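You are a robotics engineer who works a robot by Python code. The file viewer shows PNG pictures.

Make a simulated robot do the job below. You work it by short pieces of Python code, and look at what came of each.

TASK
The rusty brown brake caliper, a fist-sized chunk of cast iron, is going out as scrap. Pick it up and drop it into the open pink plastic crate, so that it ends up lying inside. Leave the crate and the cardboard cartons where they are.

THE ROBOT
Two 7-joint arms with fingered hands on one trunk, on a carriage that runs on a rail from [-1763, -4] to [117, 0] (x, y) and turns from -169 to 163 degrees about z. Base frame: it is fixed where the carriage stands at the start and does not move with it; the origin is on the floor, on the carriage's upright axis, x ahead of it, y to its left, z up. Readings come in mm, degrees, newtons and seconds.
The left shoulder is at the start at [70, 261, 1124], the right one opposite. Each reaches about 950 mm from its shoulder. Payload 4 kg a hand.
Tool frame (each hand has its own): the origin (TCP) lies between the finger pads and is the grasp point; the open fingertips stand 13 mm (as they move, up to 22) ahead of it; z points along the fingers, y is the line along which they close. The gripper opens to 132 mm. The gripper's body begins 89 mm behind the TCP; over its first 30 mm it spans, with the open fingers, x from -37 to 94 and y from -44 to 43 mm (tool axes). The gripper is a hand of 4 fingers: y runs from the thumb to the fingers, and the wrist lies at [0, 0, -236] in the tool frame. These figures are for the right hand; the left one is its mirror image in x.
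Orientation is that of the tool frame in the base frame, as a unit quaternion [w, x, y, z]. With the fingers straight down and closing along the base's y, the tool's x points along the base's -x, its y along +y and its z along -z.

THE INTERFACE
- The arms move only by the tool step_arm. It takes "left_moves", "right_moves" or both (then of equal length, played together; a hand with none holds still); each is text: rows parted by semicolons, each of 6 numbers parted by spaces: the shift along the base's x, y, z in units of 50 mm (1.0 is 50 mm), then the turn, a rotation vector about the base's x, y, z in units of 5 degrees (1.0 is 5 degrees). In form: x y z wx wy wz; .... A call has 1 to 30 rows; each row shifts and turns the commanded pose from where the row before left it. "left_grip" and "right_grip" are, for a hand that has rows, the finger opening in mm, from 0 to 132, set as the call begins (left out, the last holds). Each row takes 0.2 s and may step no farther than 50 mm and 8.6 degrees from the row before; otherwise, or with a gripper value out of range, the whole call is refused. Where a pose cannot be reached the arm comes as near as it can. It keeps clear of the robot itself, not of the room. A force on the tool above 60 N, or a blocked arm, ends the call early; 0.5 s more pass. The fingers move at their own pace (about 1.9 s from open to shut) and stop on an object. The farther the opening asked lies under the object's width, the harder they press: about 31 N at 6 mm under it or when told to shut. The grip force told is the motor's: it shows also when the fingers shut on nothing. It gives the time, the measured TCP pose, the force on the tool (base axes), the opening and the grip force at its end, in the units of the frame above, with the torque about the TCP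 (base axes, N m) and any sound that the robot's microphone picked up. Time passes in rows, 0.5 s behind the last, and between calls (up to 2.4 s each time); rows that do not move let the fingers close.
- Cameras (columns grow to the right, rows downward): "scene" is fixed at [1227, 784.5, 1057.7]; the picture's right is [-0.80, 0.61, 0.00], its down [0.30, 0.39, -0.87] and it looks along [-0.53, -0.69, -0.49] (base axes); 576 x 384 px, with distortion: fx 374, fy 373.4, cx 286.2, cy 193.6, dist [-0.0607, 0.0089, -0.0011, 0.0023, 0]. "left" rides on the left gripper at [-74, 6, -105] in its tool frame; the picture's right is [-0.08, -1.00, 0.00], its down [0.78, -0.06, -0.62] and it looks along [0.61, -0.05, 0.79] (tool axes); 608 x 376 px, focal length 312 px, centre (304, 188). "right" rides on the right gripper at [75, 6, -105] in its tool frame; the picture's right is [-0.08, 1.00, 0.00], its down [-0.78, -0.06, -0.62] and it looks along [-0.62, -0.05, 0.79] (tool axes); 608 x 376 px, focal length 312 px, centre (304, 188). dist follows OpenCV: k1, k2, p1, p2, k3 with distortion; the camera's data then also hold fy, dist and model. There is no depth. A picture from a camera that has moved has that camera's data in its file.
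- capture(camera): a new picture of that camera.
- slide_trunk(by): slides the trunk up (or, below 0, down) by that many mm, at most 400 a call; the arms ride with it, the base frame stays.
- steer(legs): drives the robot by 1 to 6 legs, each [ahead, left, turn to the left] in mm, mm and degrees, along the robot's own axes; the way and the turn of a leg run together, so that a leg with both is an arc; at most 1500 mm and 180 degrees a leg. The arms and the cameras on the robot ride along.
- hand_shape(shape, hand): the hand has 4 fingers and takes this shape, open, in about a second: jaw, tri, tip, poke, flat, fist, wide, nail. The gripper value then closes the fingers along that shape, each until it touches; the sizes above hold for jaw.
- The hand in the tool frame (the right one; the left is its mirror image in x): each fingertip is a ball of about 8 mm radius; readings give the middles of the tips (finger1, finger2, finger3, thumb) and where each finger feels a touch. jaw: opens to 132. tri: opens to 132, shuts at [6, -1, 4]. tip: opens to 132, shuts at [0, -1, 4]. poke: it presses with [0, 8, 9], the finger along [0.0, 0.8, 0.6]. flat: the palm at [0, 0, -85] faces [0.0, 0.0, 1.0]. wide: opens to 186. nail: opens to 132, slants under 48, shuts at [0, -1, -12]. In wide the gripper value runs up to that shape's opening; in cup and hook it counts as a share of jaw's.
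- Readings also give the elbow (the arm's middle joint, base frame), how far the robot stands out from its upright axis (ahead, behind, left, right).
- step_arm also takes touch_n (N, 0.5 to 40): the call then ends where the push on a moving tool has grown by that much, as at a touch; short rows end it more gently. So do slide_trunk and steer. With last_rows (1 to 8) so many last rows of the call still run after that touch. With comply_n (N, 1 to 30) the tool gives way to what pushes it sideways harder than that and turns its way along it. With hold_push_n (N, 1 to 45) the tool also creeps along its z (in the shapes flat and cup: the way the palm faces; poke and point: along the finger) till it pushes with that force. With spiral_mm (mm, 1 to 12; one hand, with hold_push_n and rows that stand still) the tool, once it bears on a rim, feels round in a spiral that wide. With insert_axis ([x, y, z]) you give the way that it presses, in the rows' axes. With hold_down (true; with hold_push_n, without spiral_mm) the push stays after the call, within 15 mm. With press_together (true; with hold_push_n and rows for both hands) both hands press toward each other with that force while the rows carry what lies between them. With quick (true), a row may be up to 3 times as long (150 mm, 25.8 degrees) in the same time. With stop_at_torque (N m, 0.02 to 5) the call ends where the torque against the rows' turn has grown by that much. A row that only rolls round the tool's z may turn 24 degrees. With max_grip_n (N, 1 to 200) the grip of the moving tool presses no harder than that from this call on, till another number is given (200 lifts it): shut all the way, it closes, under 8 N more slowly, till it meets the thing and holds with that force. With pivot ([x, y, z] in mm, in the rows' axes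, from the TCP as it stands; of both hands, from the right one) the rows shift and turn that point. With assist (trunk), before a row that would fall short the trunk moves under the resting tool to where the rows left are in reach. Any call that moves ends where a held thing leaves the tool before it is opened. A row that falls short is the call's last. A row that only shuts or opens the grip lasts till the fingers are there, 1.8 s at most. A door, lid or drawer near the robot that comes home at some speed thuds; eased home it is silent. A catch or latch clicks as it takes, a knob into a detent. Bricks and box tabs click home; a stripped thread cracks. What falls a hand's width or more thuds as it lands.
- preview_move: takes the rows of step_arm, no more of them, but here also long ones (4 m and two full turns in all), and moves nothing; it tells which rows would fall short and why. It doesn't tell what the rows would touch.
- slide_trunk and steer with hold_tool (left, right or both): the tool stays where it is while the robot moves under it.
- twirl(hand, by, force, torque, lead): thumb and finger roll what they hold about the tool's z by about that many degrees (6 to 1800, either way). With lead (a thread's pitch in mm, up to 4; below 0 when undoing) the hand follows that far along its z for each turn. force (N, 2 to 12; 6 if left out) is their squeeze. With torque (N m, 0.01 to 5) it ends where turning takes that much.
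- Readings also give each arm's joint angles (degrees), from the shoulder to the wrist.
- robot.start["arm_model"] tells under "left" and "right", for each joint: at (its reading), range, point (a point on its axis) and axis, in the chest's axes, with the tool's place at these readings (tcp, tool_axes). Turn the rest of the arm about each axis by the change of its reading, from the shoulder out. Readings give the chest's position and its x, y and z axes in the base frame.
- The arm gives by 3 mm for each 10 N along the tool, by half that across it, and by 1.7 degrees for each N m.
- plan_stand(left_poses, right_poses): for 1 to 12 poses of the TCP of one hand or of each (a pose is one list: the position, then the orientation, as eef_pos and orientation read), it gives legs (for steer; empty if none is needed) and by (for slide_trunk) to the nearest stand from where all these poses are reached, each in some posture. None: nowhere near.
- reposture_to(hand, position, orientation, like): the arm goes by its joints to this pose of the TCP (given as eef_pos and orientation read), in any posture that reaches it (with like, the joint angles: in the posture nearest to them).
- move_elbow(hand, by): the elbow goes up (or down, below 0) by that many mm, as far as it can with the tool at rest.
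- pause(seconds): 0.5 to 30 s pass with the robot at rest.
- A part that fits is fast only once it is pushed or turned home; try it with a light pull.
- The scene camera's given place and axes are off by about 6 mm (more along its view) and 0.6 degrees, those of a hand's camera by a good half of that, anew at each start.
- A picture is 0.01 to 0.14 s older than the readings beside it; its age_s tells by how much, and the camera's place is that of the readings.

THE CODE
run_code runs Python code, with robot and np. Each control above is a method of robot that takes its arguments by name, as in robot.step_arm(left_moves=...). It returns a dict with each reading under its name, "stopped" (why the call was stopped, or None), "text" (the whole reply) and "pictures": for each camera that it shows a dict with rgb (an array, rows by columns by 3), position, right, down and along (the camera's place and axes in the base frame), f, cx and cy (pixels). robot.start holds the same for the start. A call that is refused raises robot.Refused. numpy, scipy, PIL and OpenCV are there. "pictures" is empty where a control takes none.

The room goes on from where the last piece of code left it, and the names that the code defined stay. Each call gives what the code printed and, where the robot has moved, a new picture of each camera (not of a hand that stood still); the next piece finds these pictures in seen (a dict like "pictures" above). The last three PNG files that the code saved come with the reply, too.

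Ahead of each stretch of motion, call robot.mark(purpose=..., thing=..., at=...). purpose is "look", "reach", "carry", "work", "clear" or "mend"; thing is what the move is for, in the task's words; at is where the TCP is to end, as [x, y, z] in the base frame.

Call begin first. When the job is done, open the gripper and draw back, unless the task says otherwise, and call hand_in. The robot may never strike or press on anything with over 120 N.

Request:
begin()

```text
The code runs in /workdir/runs/start0.
t: 0.0
left_eef_pos: [406.4, 509.2, 582.3]
left_orientation: [0.0, 0.001, 1.0, 0.0]
left_wrist_force: [-0.4, 0.4, -0.3]
left_torque: [-0.01, -0.03, 0.01]
left_grip_width: 131.7
left_grip_force: 0.1
left_shape: jaw
left_fingertips: [[-22.9, 74.9, 5.4], [-0.2, 74.3, 4.5], [23.4, 73.7, 4.9], [-0.5, -75.8, 3.4]]
left_joint angles: [-6.5, 51.0, -14.6, 105.5, 46.5, -82.8, 111.3]
left_elbow: [72.1, 545.8, 881.1]
right_eef_pos: [577.0, -360.5, 645.1]
right_orientation: [0.0, 0.0, 1.0, -0.001]
right_wrist_force: [0.4, 0.3, 0.9]
right_torque: [0.02, 0.01, 0.02]
right_grip_width: 131.8
right_grip_force: 0.2
right_shape: jaw
right_fingertips: [[23.2, 74.1, 4.8], [0.3, 73.4, 4.5], [-22.3, 73.4, 4.6], [-0.2, -75.3, 3.7]]
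right_joint angles: [29.0, 33.2, -34.7, 91.8, 42.6, -98.5, -60.2]
right_elbow: [251.1, -449.0, 854.4]
trunk travel left (down, up): [-601.0, 339.0]
robot x, y, heading: [1.4, -2.3, 0.1]
stands out: [626.0, 1974.0, 628.0, 534.0]
chest position: [-0.3, -0.5, 1123.7]
chest axes: [[1.0, 0.0, 0.0], [0.0, 1.0, 0.0], [0.0, 0.0, 1.0]]
at 0 s; pictures: scene, right, left
```

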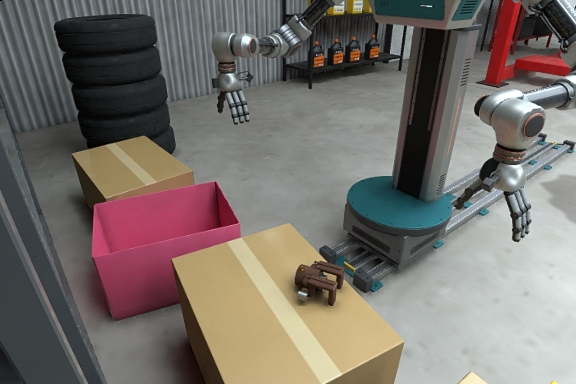

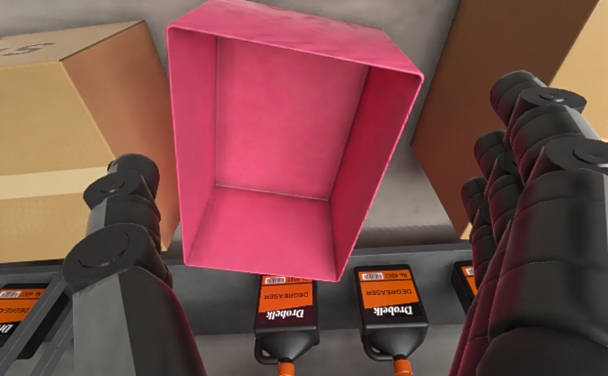

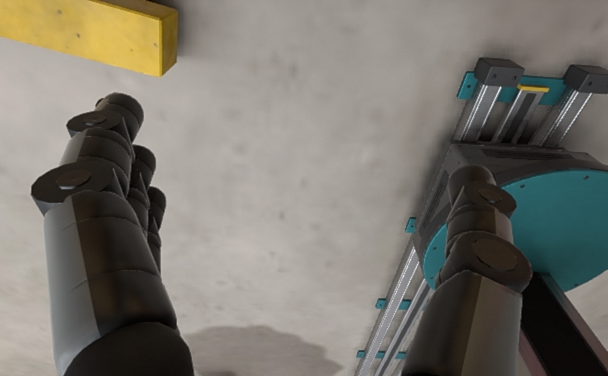

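```python
from PIL import Image
import cv2, json
S=robot.start
print(S.keys())
for k,p in S['pictures'].items():
    print(k,{a:(b if a!='rgb' else b.shape) for a,b in p.items()})
print(S['arm_model'])
im=Image.fromarray(S['pictures']['scene']['rgb'])
im.resize((1728,1152),Image.LANCZOS).save('scene3.png')
im.crop((270,240,370,320)).resize((1200,960),Image.BICUBIC).save('cal.png')
```

```text
dict_keys(['stopped', 'text', 't', 'left_eef_pos', 'left_orientation', 'left_wrist_force', 'left_torque', 'left_grip_width', 'left_grip_force', 'left_shape', 'left_fingertips', 'left_joint angles', 'left_elbow', 'right_eef_pos', 'right_orientation', 'right_wrist_force', 'right_torque', 'right_grip_width', 'right_grip_force', 'right_shape', 'right_fingertips', 'right_joint angles', 'right_elbow', 'trunk travel left (down, up)', 'robot x, y, heading', 'stands out', 'chest position', 'chest axes', 'pictures', 'arm_model'])
scene {'position': array([1227. ,  784.5, 1057.7]), 'right': array([-0.7951,  0.6065,  0.    ]), 'down': array([ 0.2984,  0.3912, -0.8706]), 'along': array([-0.528 , -0.6922, -0.4921]), 'f': 374.0, 'cx': 286.2, 'cy': 193.6, 'fy': 373.4, 'dist': array([-0.0607,  0.0089, -0.0011,  0.0023,  0.    ]), 'model': 'radial', 'age_s': 0.111, 'rgb': (384, 576, 3)}
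right {'position': array([ 502.8, -354.7,  750.2]), 'right': array([7.74e-02, 9.97e-01, 7.00e-04]), 'down': array([ 0.7843, -0.0614,  0.6173]), 'along': array([ 0.6154, -0.0472, -0.7868]), 'f': 312.1, 'cx': 304.0, 'cy': 188.0, 'age_s': 0.138, 'rgb': (376, 608, 3)}
left {'position': array([481.5, 515.7, 687.6]), 'right': array([ 7.72e-02, -9.97e-01, -1.00e-04]), 'down': array([-0.7847, -0.0607,  0.6169]), 'along': array([-0.615 , -0.0475, -0.7871]), 'f': 312.1, 'cx': 304.0, 'cy': 188.0, 'age_s': 0.136, 'rgb': (376, 608, 3)}
{'left': {'at': [-6.46, 51.04, -14.61, 105.53, 46.47, -82.8, 111.34], 'range': [[-66.0, 170.0], [-23.0, 147.0], [-147.0, 147.0], [2.0, 144.0], [-164.0, 164.0], [-115.0, 115.0], [-172.0, 172.0]], 'point': [[70.0, 187.9, 0.0], [70.0, 261.0, 0.0], [62.1, 347.9, -69.8], [73.1, 545.8, -242.3], [176.5, 529.8, -277.0], [407.7, 509.0, -305.2], [407.7, 509.0, -360.2]], 'axis': [[0.0, -1.0, 0.0], [0.9936, 0.0, -0.1126], [0.0708, -0.7776, 0.6248], [-0.3353, -0.6084, -0.7193], [-0.9241, 0.3609, 0.1255], [-0.3638, -0.9315, 0.0], [0.0001, 0.0, 1.0]], 'slides': [False, False, False, False, False, False, False], 'tcp': [407.7, 509.0, -541.5], 'tool_axes': [[-1.0, -0.0001, 0.0001], [-0.0001, 1.0, 0.0], [-0.0001, 0.0, -1.0]]}, 'right': {'at': [29.0, 33.24, -34.66, 91.75, 42.61, -98.53, -60.16], 'range': [[-66.0, 170.0], [-23.0, 147.0], [-147.0, 147.0], [2.0, 144.0], [-164.0, 164.0], [-115.0, 115.0], [-172.0, 172.0]], 'point': [[70.0, -187.9, 0.0], [70.0, -261.0, 0.0], [115.3, -322.3, -81.8], [248.4, -450.4, -268.6], [352.6, -415.0, -275.7], [577.5, -360.6, -242.3], [577.5, -360.6, -297.3]], 'axis': [[0.0, -1.0, 0.0], [-0.8747, 0.0, -0.4848], [0.4055, -0.5481, -0.7316], [0.2788, -0.688, 0.67], [0.8578, 0.4921, 0.1484], [0.4976, -0.8674, 0.0006], [0.0004, -0.0005, -1.0]],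 'slides': [False, False, False, False, False, False, False], 'tcp': [577.6, -360.7, -478.7], 'tool_axes': [[-1.0, 0.0, -0.0004], [0.0, 1.0, -0.0005], [0.0004, -0.0005, -1.0]]}}
at 0 s; pictures: scene3.png, cal.png
```

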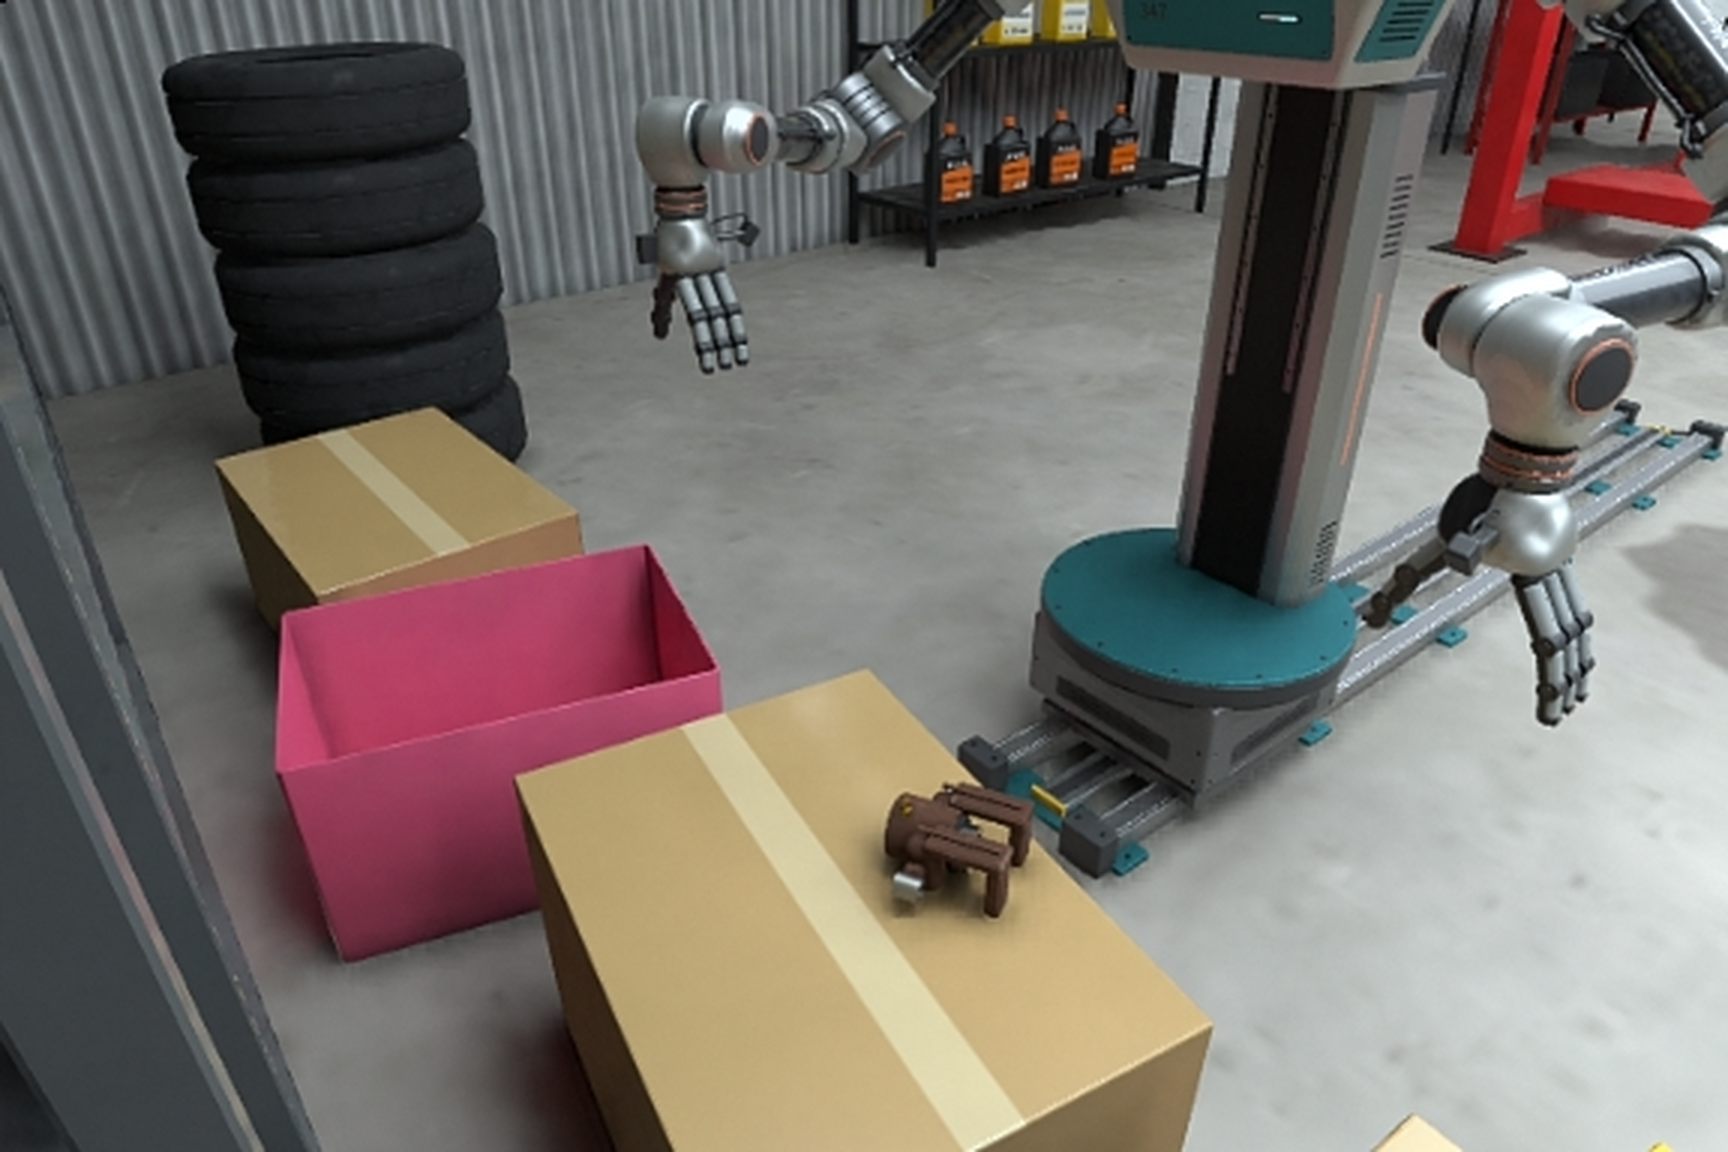

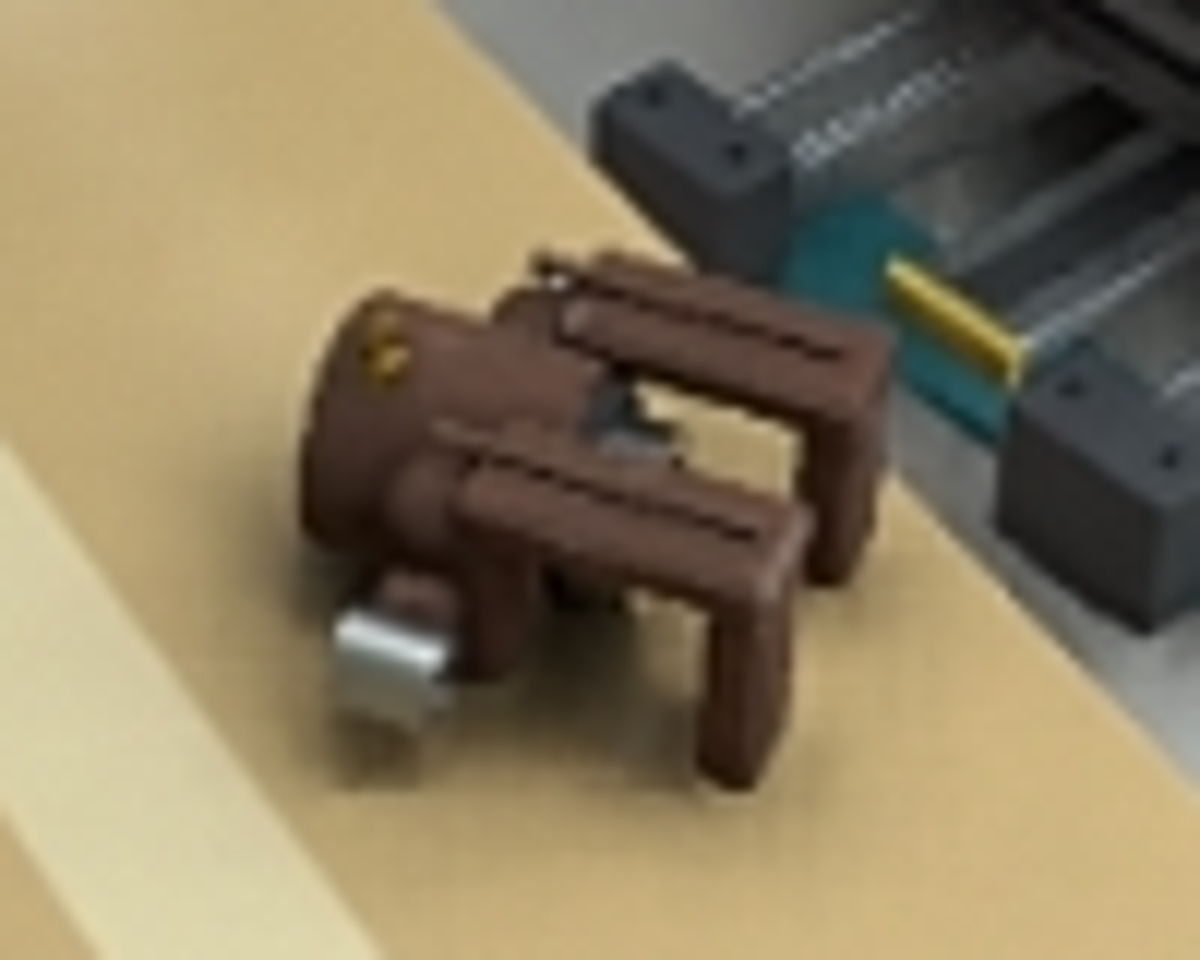

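```python
def ray(p,u,v):
    if 'dist' in p:
        K=np.array([[p['f'],0,p['cx']],[0,p['fy'],p['cy']],[0,0,1]])
        x,y=cv2.undistortPoints(np.array([[[u,v]]],float),K,np.array(p['dist']))[0,0]
    else:
        x,y=(u-p['cx'])/p['f'],(v-p['cy'])/p['f']
    d=np.array(p['along'])+x*np.array(p['right'])+y*np.array(p['down'])
    return np.array(p['position'],float),d/np.linalg.norm(d)
def onz(p,u,v,z):
    o,d=ray(p,u,v); return o+d*(z-o[2])/d[2]
def proj(p,X):
    X=np.atleast_2d(np.array(X,float))-p['position']
    c=np.stack([X@p['right'],X@p['down'],X@p['along']],1)
    if 'dist' in p:
        K=np.array([[p['f'],0,p['cx']],[0,p['fy'],p['cy']],[0,0,1]])
        return cv2.projectPoints(c,np.zeros(3),np.zeros(3),K,np.array(p['dist']))[0][:,0]
    return np.stack([p['cx']+p['f']*c[:,0]/c[:,2],p['cy']+p['f']*c[:,1]/c[:,2]],1)
def tri(obs):
    A=np.zeros((3,3));b=np.zeros(3)
    rs=[ray(*o) for o in obs]
    for o,d in rs:
        M=np.eye(3)-np.outer(d,d);A+=M;b+=M@o
    X=np.linalg.solve(A,b)
    return X,[round(float(np.linalg.norm(np.cross(X-o,d))),1) for o,d in rs]
np.set_printoptions(precision=1,suppress=True)
sc=S['pictures']['scene'];rc=S['pictures']['right']
s3=lambda u,v:((u+.5)/3-.5,(v+.5)/3-.5)
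print('crate floor corner',onz(sc,*s3(345,962),0))
# crate top corners: scene & right cam
cs={'nearfar':( (277,771),(421,76) ),'b':((284,613),(167,26)),'c':((648,545),(167,26)),}
rpts=[(167,26),(421,76),(339,282),(184,265)]
spts=[(277,771),(284,613),(648,545),(720,669)]
for s in spts:
    for r in rpts:
        X,e=tri([(sc,*s3(*s)),(rc,*r)])
        if e[0]<15: print(s,r,X,e)
for z in (250,300,350,400,450):
    print(z,[onz(sc,*s3(*q),z)[:2] for q in [(516,777),(866,670),(1213,1026),(950,860)]])
Image.fromarray(rc['rgb']).resize((1824,1128),Image.LANCZOS).save('r3.png')
```

```text
crate floor corner [1159.8 -335.1    0. ]
(277, 771) (339, 282) [1159.9 -323.2  298.7] [6.9, 6.9]
(284, 613) (184, 265) [1072.7 -682.   292.3] [5.7, 5.7]
(648, 545) (167, 26) [ 584.3 -549.1  295.7] [12.3, 12.3]
(720, 669) (421, 76) [ 672.5 -204.3  301.7] [9.4, 9.4]
250 [array([ 939.8, -230.5]), array([ 493.7, -163.3]), array([593. , 457.6]), array([637.4, 163.2])]
300 [array([ 957.6, -167.7]), array([ 539.1, -104.6]), array([632.3, 477.8]), array([673.9, 201.7])]
350 [array([ 975.4, -104.8]), array([584.5, -45.9]), array([671.5, 498.1]), array([710.4, 240.1])]
400 [array([993.2, -42. ]), array([629.9,  12.7]), array([710.8, 518.3]), array([746.9, 278.6])]
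450 [array([1010.9,   20.8]), array([675.3,  71.4]), array([750. , 538.5]), array([783.4, 317. ])]
at 0 s; pictures: r3.png
```

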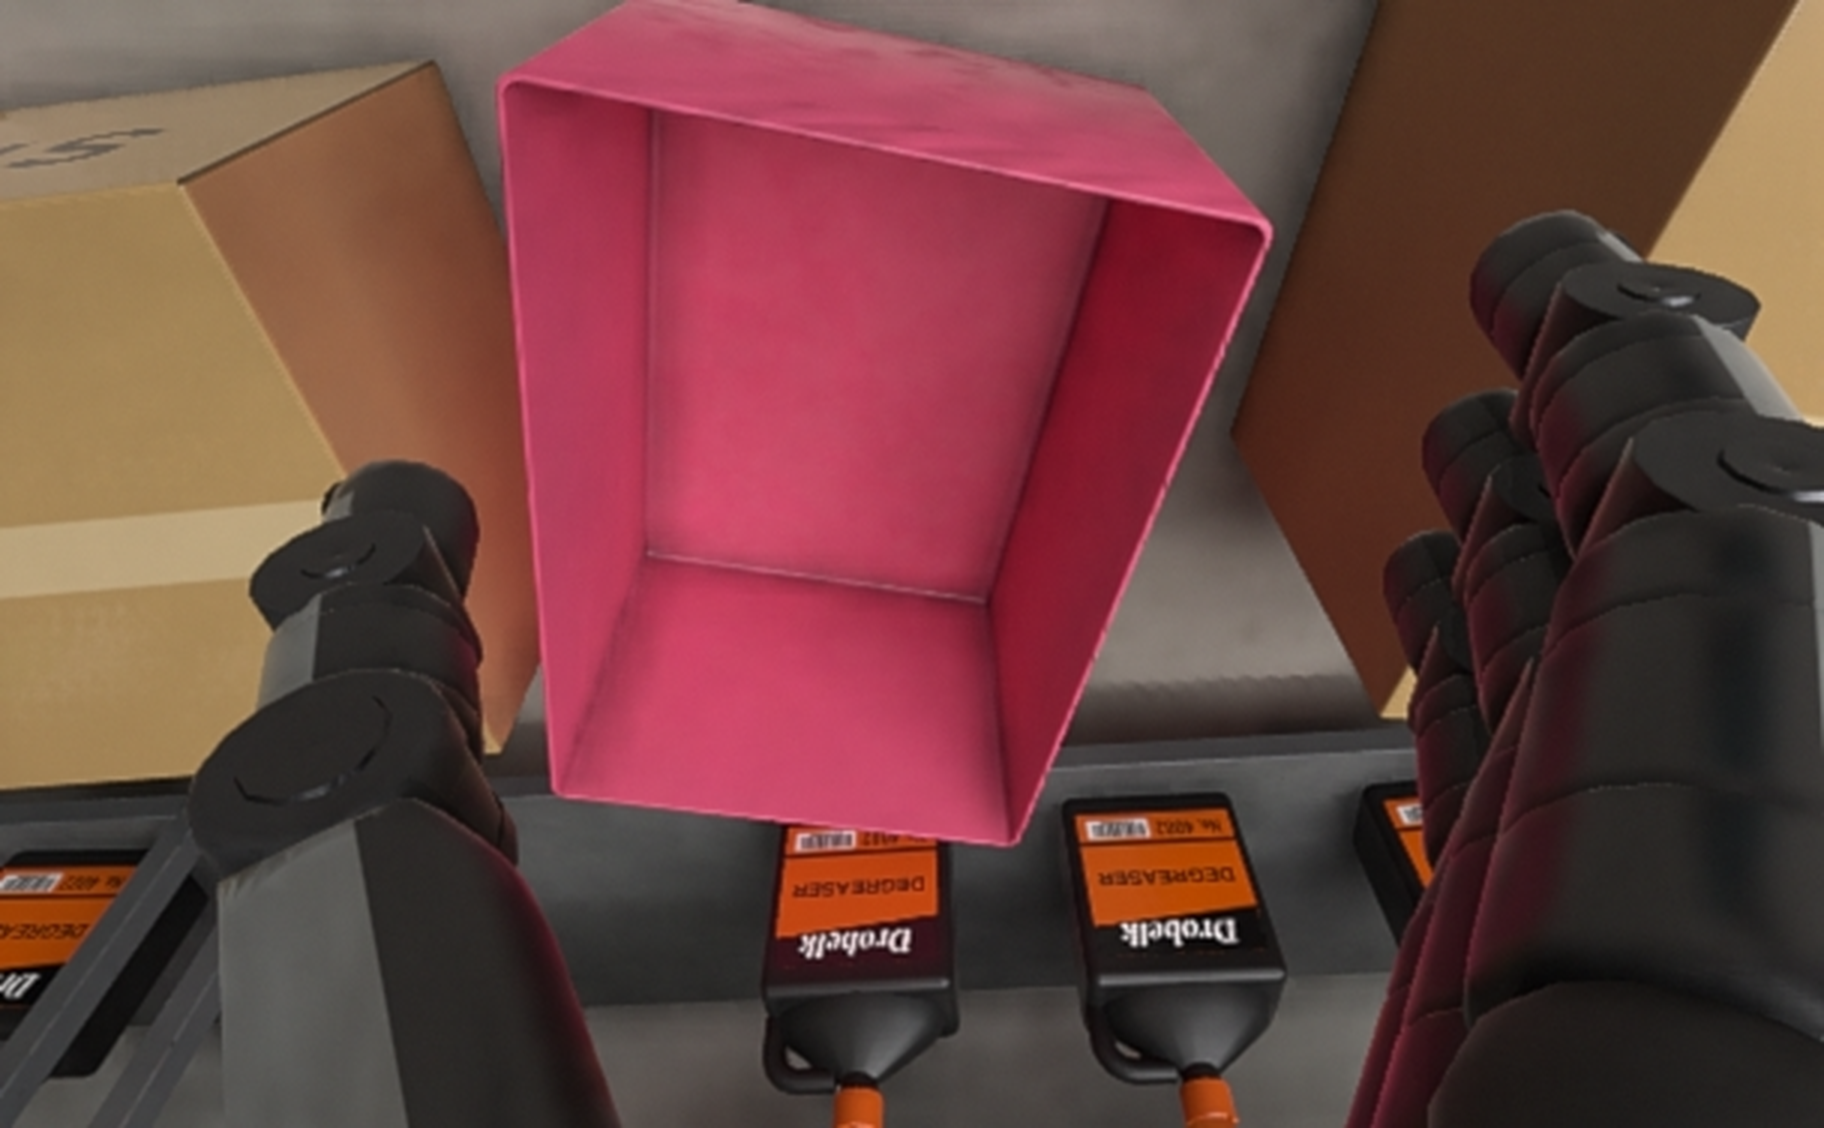

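```python
print('carton floor corner',onz(rc,*s3(1232,433),0))
print('carton top corner',tri([(sc,*s3(516,777)),(rc,*s3(1383,716))]))
c12=lambda u,v:(270+(u+.5)/12-.5,240+(v+.5)/12-.5)
for z in (400,410,420):
    print(z,[onz(sc,*s3(*q),z)[:2] for q in [(516,777),(866,670),(1213,1026)]])
    print('  feet',onz(sc,*c12(730,790),z),onz(sc,*c12(830,588),z),onz(sc,*c12(490,680),z))
```

```text
carton floor corner [959.  -96.1   0. ]
carton top corner (array([970.1, -97.5, 348.2]), [8.6, 8.6])
400 [array([993.2, -42. ]), array([629.9,  12.7]), array([710.8, 518.3])]
  feet [762.9 346.6 400. ] [708.2 318.2 400. ] [780.8 295.4 400. ]
410 [array([996.7, -29.4]), array([639. ,  24.5]), array([718.6, 522.4])]
  feet [770.  353.3 410. ] [716.1 325.2 410. ] [787.6 302.9 410. ]
420 [array([1000.3,  -16.9]), array([648.1,  36.2]), array([726.5, 526.4])]
  feet [777.  359.9 420. ] [724.  332.3 420. ] [794.4 310.3 420. ]
at 0 s; pictures: none, as the robot has not moved
```

```python
z=348
fa=onz(sc,*c12(735,790),z);fb=onz(sc,*c12(830,588),z);fc=onz(sc,*c12(490,680),z)
print(fa,fb,fc)
def height(base,u,v):
    o,d=ray(sc,u,v)
    t=((base[:2]-o[:2])@d[:2])/(d[:2]@d[:2]); return o+t*d
print(height(fa,*c12(760,585)),height(fb,*c12(850,405)),height(fc,*c12(490,510)))
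for nm,q,zz in [('near br front outer',(760,585),410),('near br front inner',(810,510),410),('near br back',(460,495),410),('far front near',(850,405),410),('far front far',(890,335),410),('far back near',(565,320),410),('far back far',(610,255),410),('nipple',(385,355),410),('cyl end top',(370,295),402),('cyl end side',(305,480),380),('pin',(385,650),372)]:
    print(nm,onz(sc,*c12(*q),zz))
# several frames averaged
ims=[robot.capture(camera='scene')['pictures']['scene']['rgb'].astype(float) for i in range(8)]
av=np.mean(ims,0)
Image.fromarray(av.astype(np.uint8)).crop((280,250,360,315)).resize((1280,1040),Image.LANCZOS).save('cal.png')
```

```text
[725.4 312.6 348. ] [667.2 281.3 348. ] [745.5 256.7 348. ]
[724.3 313.7 406.9] [666.8 281.6 401.7] [746.7 255.7 397.3]
near br front outer [726.7 315.9 410. ]
near br front inner [703.3 306.2 410. ]
near br back [757.9 258.6 410. ]
far front near [673.9 288.  410. ]
far front far [651. 277. 410.]
far back near [703.9 230.2 410. ]
far back far [681.3 219.7 410. ]
nipple [742.5 215.2 410. ]
cyl end top [726.3 190.5 402. ]
cyl end side [760.1 210.1 380. ]
pin [773.7 254.5 372. ]
at 0 s; pictures: cal.png
```

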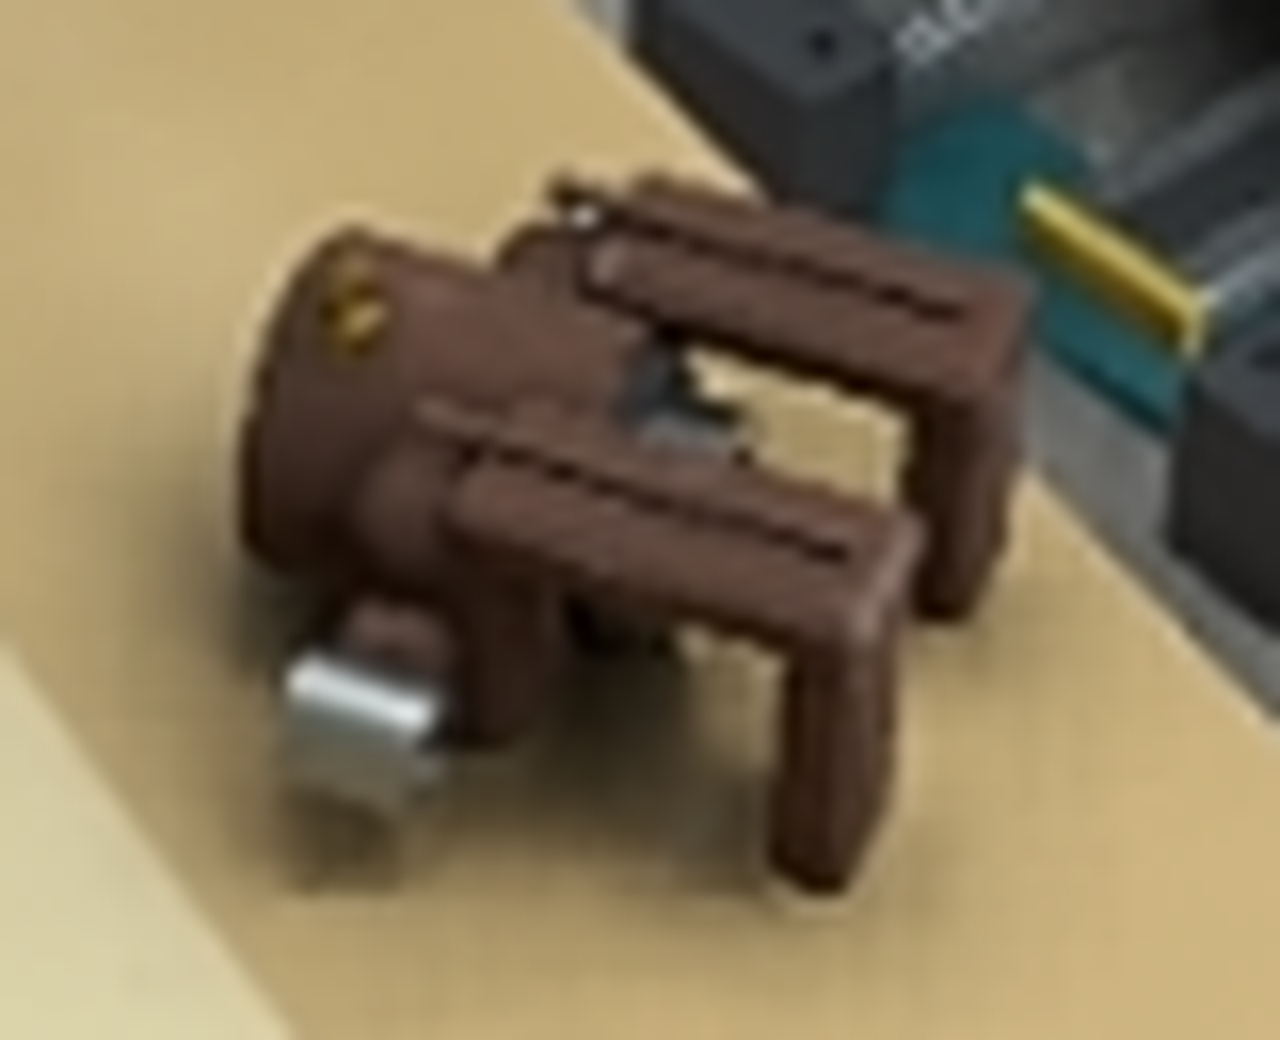

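```python
from scipy.spatial.transform import Rotation as Rot
lc=S['pictures']['left']
print('carton2 floor',onz(rc,*s3(435,62),0),'top',tri([(sc,*s3(578,514)),(rc,*s3(180,183))]))
X,_=tri([(sc,*s3(578,514)),(rc,*s3(180,183))])
print([onz(sc,*s3(*q),X[2]) for q in [(217,462),(435,407),(578,514),(318,597)]])
print('tire foot',onz(sc,*s3(515,460),0))
print('yellow',onz(lc,177,62,0),onz(lc,162,76,100),onz(lc,162,20,100),onz(lc,0,38,100))
for z in (100,200,300,400): print('scene bottom things',z,onz(sc,*s3(1414,1115),z),onz(sc,*s3(1660,1143),z))
def quat(yaw):
    R=Rot.from_euler('z',yaw,degrees=True)*Rot.from_quat([0,1,0,0])
    q=R.as_quat();return [float(q[3]),*map(float,q[:3])]
for hand in ('left','right'):
  for yaws in ((-61,-100),(-61,-61),(119,76)):
    poses=[[720,255,380]+quat(yaws[0]),[720,255,520]+quat(yaws[0]),[820,-420,480]+quat(yaws[1]),[820,-420,130]+quat(yaws[1])]
    for sel in ([0,1],[2,3],[0,1,2,3]):
        try:
            r=robot.plan_stand(**{hand+'_poses':[poses[i] for i in sel]})
            print(hand,yaws,sel,r['text'])
        except Exception as e: print(e)
```

```text
carton2 floor [ 606.4 -705.5   -0. ] top (array([ 616.9, -725.4,  284.9]), [11.7, 11.7])
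[array([ 1044.5, -1338.1,   284.9]), array([  638.3, -1363.6,   284.9]), array([ 619.2, -744.6,  284.9]), array([1023. , -724.3,  284.9])]
tire foot [  389.  -1675.4     0. ]
yellow [262.8 769.7   0. ] [266.8 765.  100. ] [361.9 746.1 100. ] [ 311.7 1032.4  100. ]
scene bottom things 100 [408.8 582.7 100. ] [255.2 747.2 100. ]
scene bottom things 200 [494.2 603.8 200. ] [356.7 751.1 200. ]
scene bottom things 300 [579.6 624.9 300. ] [458.1 755.  300. ]
scene bottom things 400 [665.1 645.9 400. ] [559.6 758.9 400. ]
left (-61, -100) [0, 1] legs: [[114.0, 0.3, 0.0]]
by: -300.0
left (-61, -100) [2, 3] legs: [[114.0, 0.3, 0.0], [0.0, 0.0, -90.0]]
by: -600.0
left (-61, -100) [0, 1, 2, 3] legs: [[114.0, 0.3, 0.0], [0.0, 0.0, -90.0]]
by: -500.0
left (-61, -61) [0, 1] legs: [[114.0, 0.3, 0.0]]
by: -300.0
left (-61, -61) [2, 3] legs: [[114.0, 0.3, 0.0], [0.0, 0.0, -90.0]]
by: -600.0
left (-61, -61) [0, 1, 2, 3] legs: [[114.0, 0.3, 0.0], [0.0, 0.0, -90.0]]
by: -500.0
left (119, 76) [0, 1] legs: [[114.0, 0.3, 0.0]]
by: -300.0
left (119, 76) [2, 3] legs: [[114.0, 0.3, 0.0], [0.0, 0.0, -90.0]]
by: -600.0
left (119, 76) [0, 1, 2, 3] legs: [[114.0, 0.3, 0.0], [0.0, 0.0, -90.0]]
by: -500.0
right (-61, -100) [0, 1] legs: [[0.0, 0.0, 60.0]]
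by: -400.0
right (-61, -100) [2, 3] legs: [[114.0, 0.3, 0.0], [0.0, 0.0, 30.0]]
by: -600.0
right (-61, -100) [0, 1, 2, 3] legs: [[114.0, 0.3, 0.0], [0.0, 0.0, 60.0]]
by: -500.0
right (-61, -61) [0, 1] legs: [[0.0, 0.0, 60.0]]
by: -400.0
right (-61, -61) [2, 3] legs: [[114.0, 0.3, 0.0], [0.0, 0.0, 30.0]]
by: -600.0
right (-61, -61) [0, 1, 2, 3] legs: [[114.0, 0.3, 0.0], [0.0, 0.0, 60.0]]
by: -500.0
right (119, 76) [0, 1] legs: [[0.0, 0.0, 60.0]]
by: -400.0
right (119, 76) [2, 3] legs: [[114.0, 0.3, 0.0], [0.0, 0.0, 30.0]]
by: -600.0
right (119, 76) [0, 1, 2, 3] legs: [[114.0, 0.3, 0.0], [0.0, 0.0, 60.0]]
by: -500.0
at 0 s; pictures: scene
```

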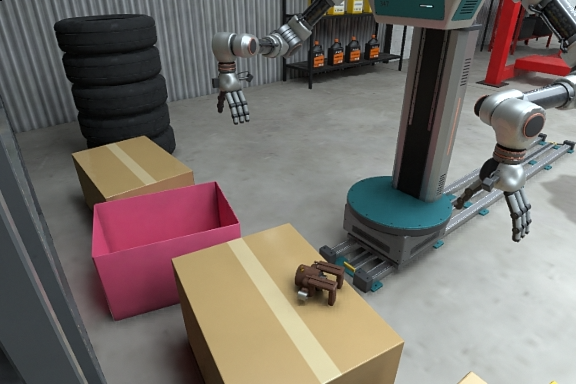

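```python
robot.mark(purpose="reach",thing="brake caliper",at=[720,255,385])
r=robot.steer(legs=[[110,27,-28]])
print(r['text'])
```

```text
t: 2.1
left_eef_pos: [711.8, 258.8, 582.0]
left_orientation: [0.0, 0.242, 0.97, 0.0]
left_wrist_force: [-0.6, -0.6, 0.1]
left_torque: [0.0, 0.0, -0.03]
left_grip_width: 131.7
left_grip_force: 0.1
left_shape: jaw
left_fingertips: [[-22.9, 74.9, 5.4], [-0.2, 74.3, 4.5], [23.4, 73.7, 4.9], [-0.5, -75.8, 3.4]]
left_joint angles: [-6.5, 51.0, -14.6, 105.5, 46.5, -82.8, 111.3]
left_elbow: [432.2, 446.9, 880.7]
right_eef_pos: [453.3, -589.4, 645.2]
right_orientation: [0.0, 0.243, 0.97, 0.0]
right_wrist_force: [0.5, 0.5, -0.3]
right_torque: [0.01, 0.02, 0.01]
right_grip_width: 131.8
right_grip_force: 0.1
right_shape: jaw
right_fingertips: [[23.2, 74.1, 4.8], [0.3, 73.4, 4.5], [-22.3, 73.4, 4.6], [-0.2, -75.3, 3.7]]
right_joint angles: [29.0, 33.2, -34.7, 91.8, 42.6, -98.5, -60.2]
right_elbow: [121.8, -514.4, 854.1]
trunk travel left (down, up): [-601.0, 339.0]
robot x, y, heading: [111.7, -0.3, -28.0]
stands out: [626.0, 1897.0, 628.0, 1090.0]
chest position: [111.7, 0.4, 1123.9]
chest axes: [[0.8832, -0.4691, -0.0005], [0.4691, 0.8832, 0.0001], [0.0004, -0.0004, 1.0]]
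at 2 s; pictures: scene, right, left
```

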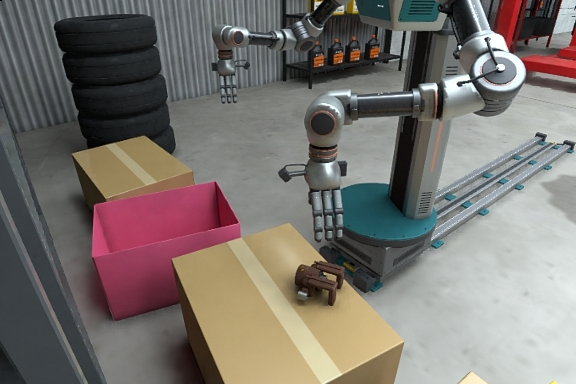

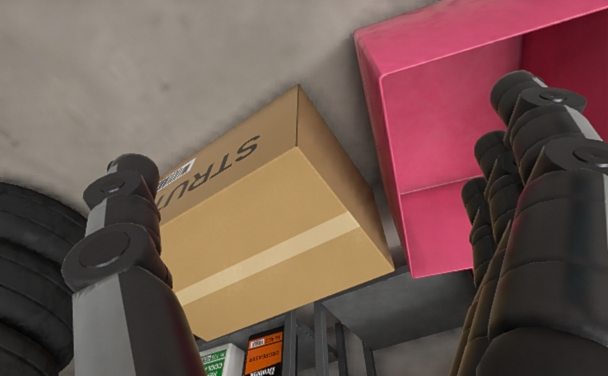

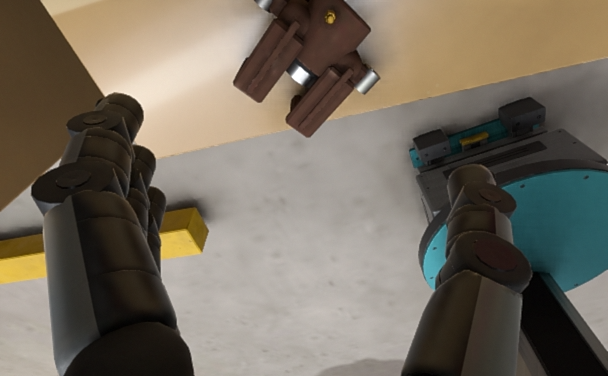

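```python
l1=seen['left']; s1=seen['scene']
print({a:b for a,b in l1.items() if a!='rgb'})
Image.fromarray(l1['rgb']).crop((220,0,400,150)).resize((1440,1200),Image.BICUBIC).save('l.png')
```

```text
{'position': array([780.4, 228.3, 688.7]), 'right': array([-0.4, -0.9, -0. ]), 'down': array([-0.7,  0.3,  0.6]), 'along': array([-0.6,  0.2, -0.8]), 'f': 312.1, 'cx': 304.0, 'cy': 188.0, 'age_s': 0.134}
at 2 s; pictures: l.png
```

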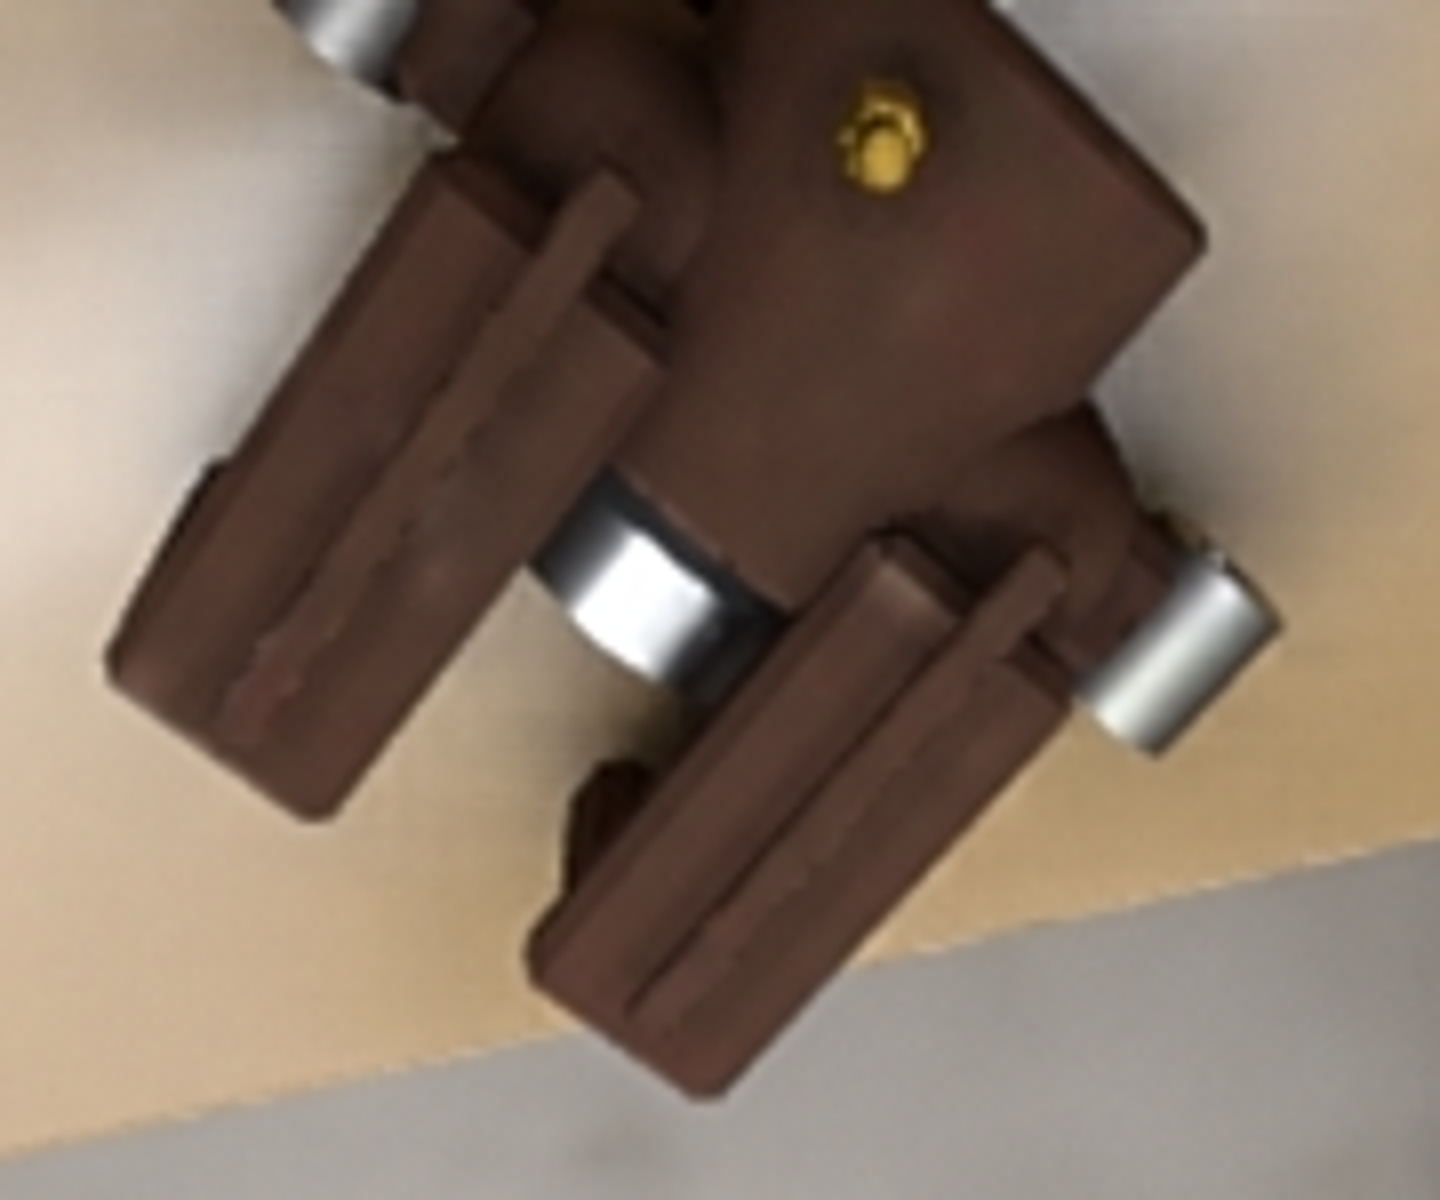

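```python
l8=lambda u,v:(220+(u+.5)/8-.5,(v+.5)/8-.5)
c16=lambda u,v:(280+(u+.5)/16-.5,250+(v+.5)/16-.5)
pairs={'nipple':((883,160),(352,290)),'near rib back':((615,185),(425,405)),'far rib back':((1050,560),(560,188)),
'near front outer':((112,668),(850,615)),'near front inner':((318,818),(915,520)),'far front inner':((532,965),(965,395)),'far front outer':((708,1095),(1025,285)),'near back outer':((440,175),(460,490)),'far back inner':((885,555),(600,265))}
for k,(a,b) in pairs.items():
    print(k,*tri([(l1,*l8(*a)),(sc,*c16(*b))]),onz(l1,*l8(*a),405))
print('far back outer',onz(l1,*l8(1072,700),405))
print('cyl end',onz(l1,*l8(1207,240),385),onz(l1,*l8(990,0),400))
print('pin',[onz(l1,*l8(*q),370) for q in [(1283,625),(1158,755),(1215,555),(1075,690)]],onz(l1,*l8(390,95),370),onz(l1,*l8(275,0),370))
print('carton edge',onz(l1,*l8(0,1160),348),onz(l1,*l8(1440,832),348))
```

```text
nipple [738.3 224.  421. ] [9.4, 9.4] [727.2 229.  405. ]
near rib back [745.3 249.1 418.2] [8.4, 8.4] [736.  254.9 405. ]
far rib back [695.2 222.5 420.4] [7.8, 7.8] [682.6 225.9 405. ]
near front outer [723.  320.3 415.9] [7.2, 7.2] [713.8 328.1 405. ]
near front inner [698.3 308.9 413.3] [7.2, 7.2] [688.6 315.1 405. ]
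far front inner [673.2 293.9 415.4] [7.4, 7.4] [661.4 300.  405. ]
far front outer [649.3 281.9 417.3] [6.6, 6.6] [636.1 287.1 405. ]
near back outer [752.1 264.9 415.6] [7.9, 7.9] [744.  270.8 405. ]
far back inner [701.2 238.5 417.7] [7.2, 7.2] [690.4 242.6 405. ]
far back outer [666.5 228.6 405. ]
cyl end [701.8 199.  385. ] [735.4 214.2 400. ]
pin [array([651. , 201.1, 370. ]), array([640.9, 220.5, 370. ]), array([662.9, 206.6, 370. ]), array([653.5, 227.9, 370. ])] [748.9 277.6 370. ] [762.1 284.9 370. ]
carton edge [640.7 405.1 348. ] [604.3 186.3 348. ]
at 2 s; pictures: none, as the robot has not moved
```

```python
def Rof(q): return Rot.from_quat([q[1],q[2],q[3],q[0]])
Rl=Rof(r['left_orientation']).as_matrix(); Pl=np.array(r['left_eef_pos'])
def toolplane(u,v,x):
    o,d=ray(l1,u,v); o=Rl.T@(o-Pl); d=Rl.T@d
    return o+d*(x-o[0])/d[0]
for nm,q,x in [('f tip',(120,112),-23),('f dip',(88,122),-32),('f pip',(72,182),-33),('f prox',(115,330),-33),('t tip',(470,185),0),('t dip',(497,197),-10),('t pip',(497,262),-11),('t prox',(460,370),-11)]:
    print(nm,toolplane(*q,x))
Image.fromarray(l1['rgb']).resize((1824,1128),Image.LANCZOS).save('l3.png')
Image.fromarray(s1['rgb']).crop((260,140,380,320)).resize((960,1440),Image.BICUBIC).save('s.png')
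Image.fromarray(sc['rgb']).crop((440,140,560,260)).resize((960,960),Image.BICUBIC).save('s0.png')
```

```text
f tip [-23.   66.5  -3.6]
f dip [-32.   61.1 -28.8]
f pip [-33.   49.5 -56. ]
f prox [-33.  27. -86.]
t tip [  0.  -70.9  -1.9]
t dip [-10.  -67.8 -22.1]
t pip [-11.  -52.2 -52.4]
t prox [-11.  -30.6 -80.3]
at 2 s; pictures: l3.png, s.png, s0.png
```

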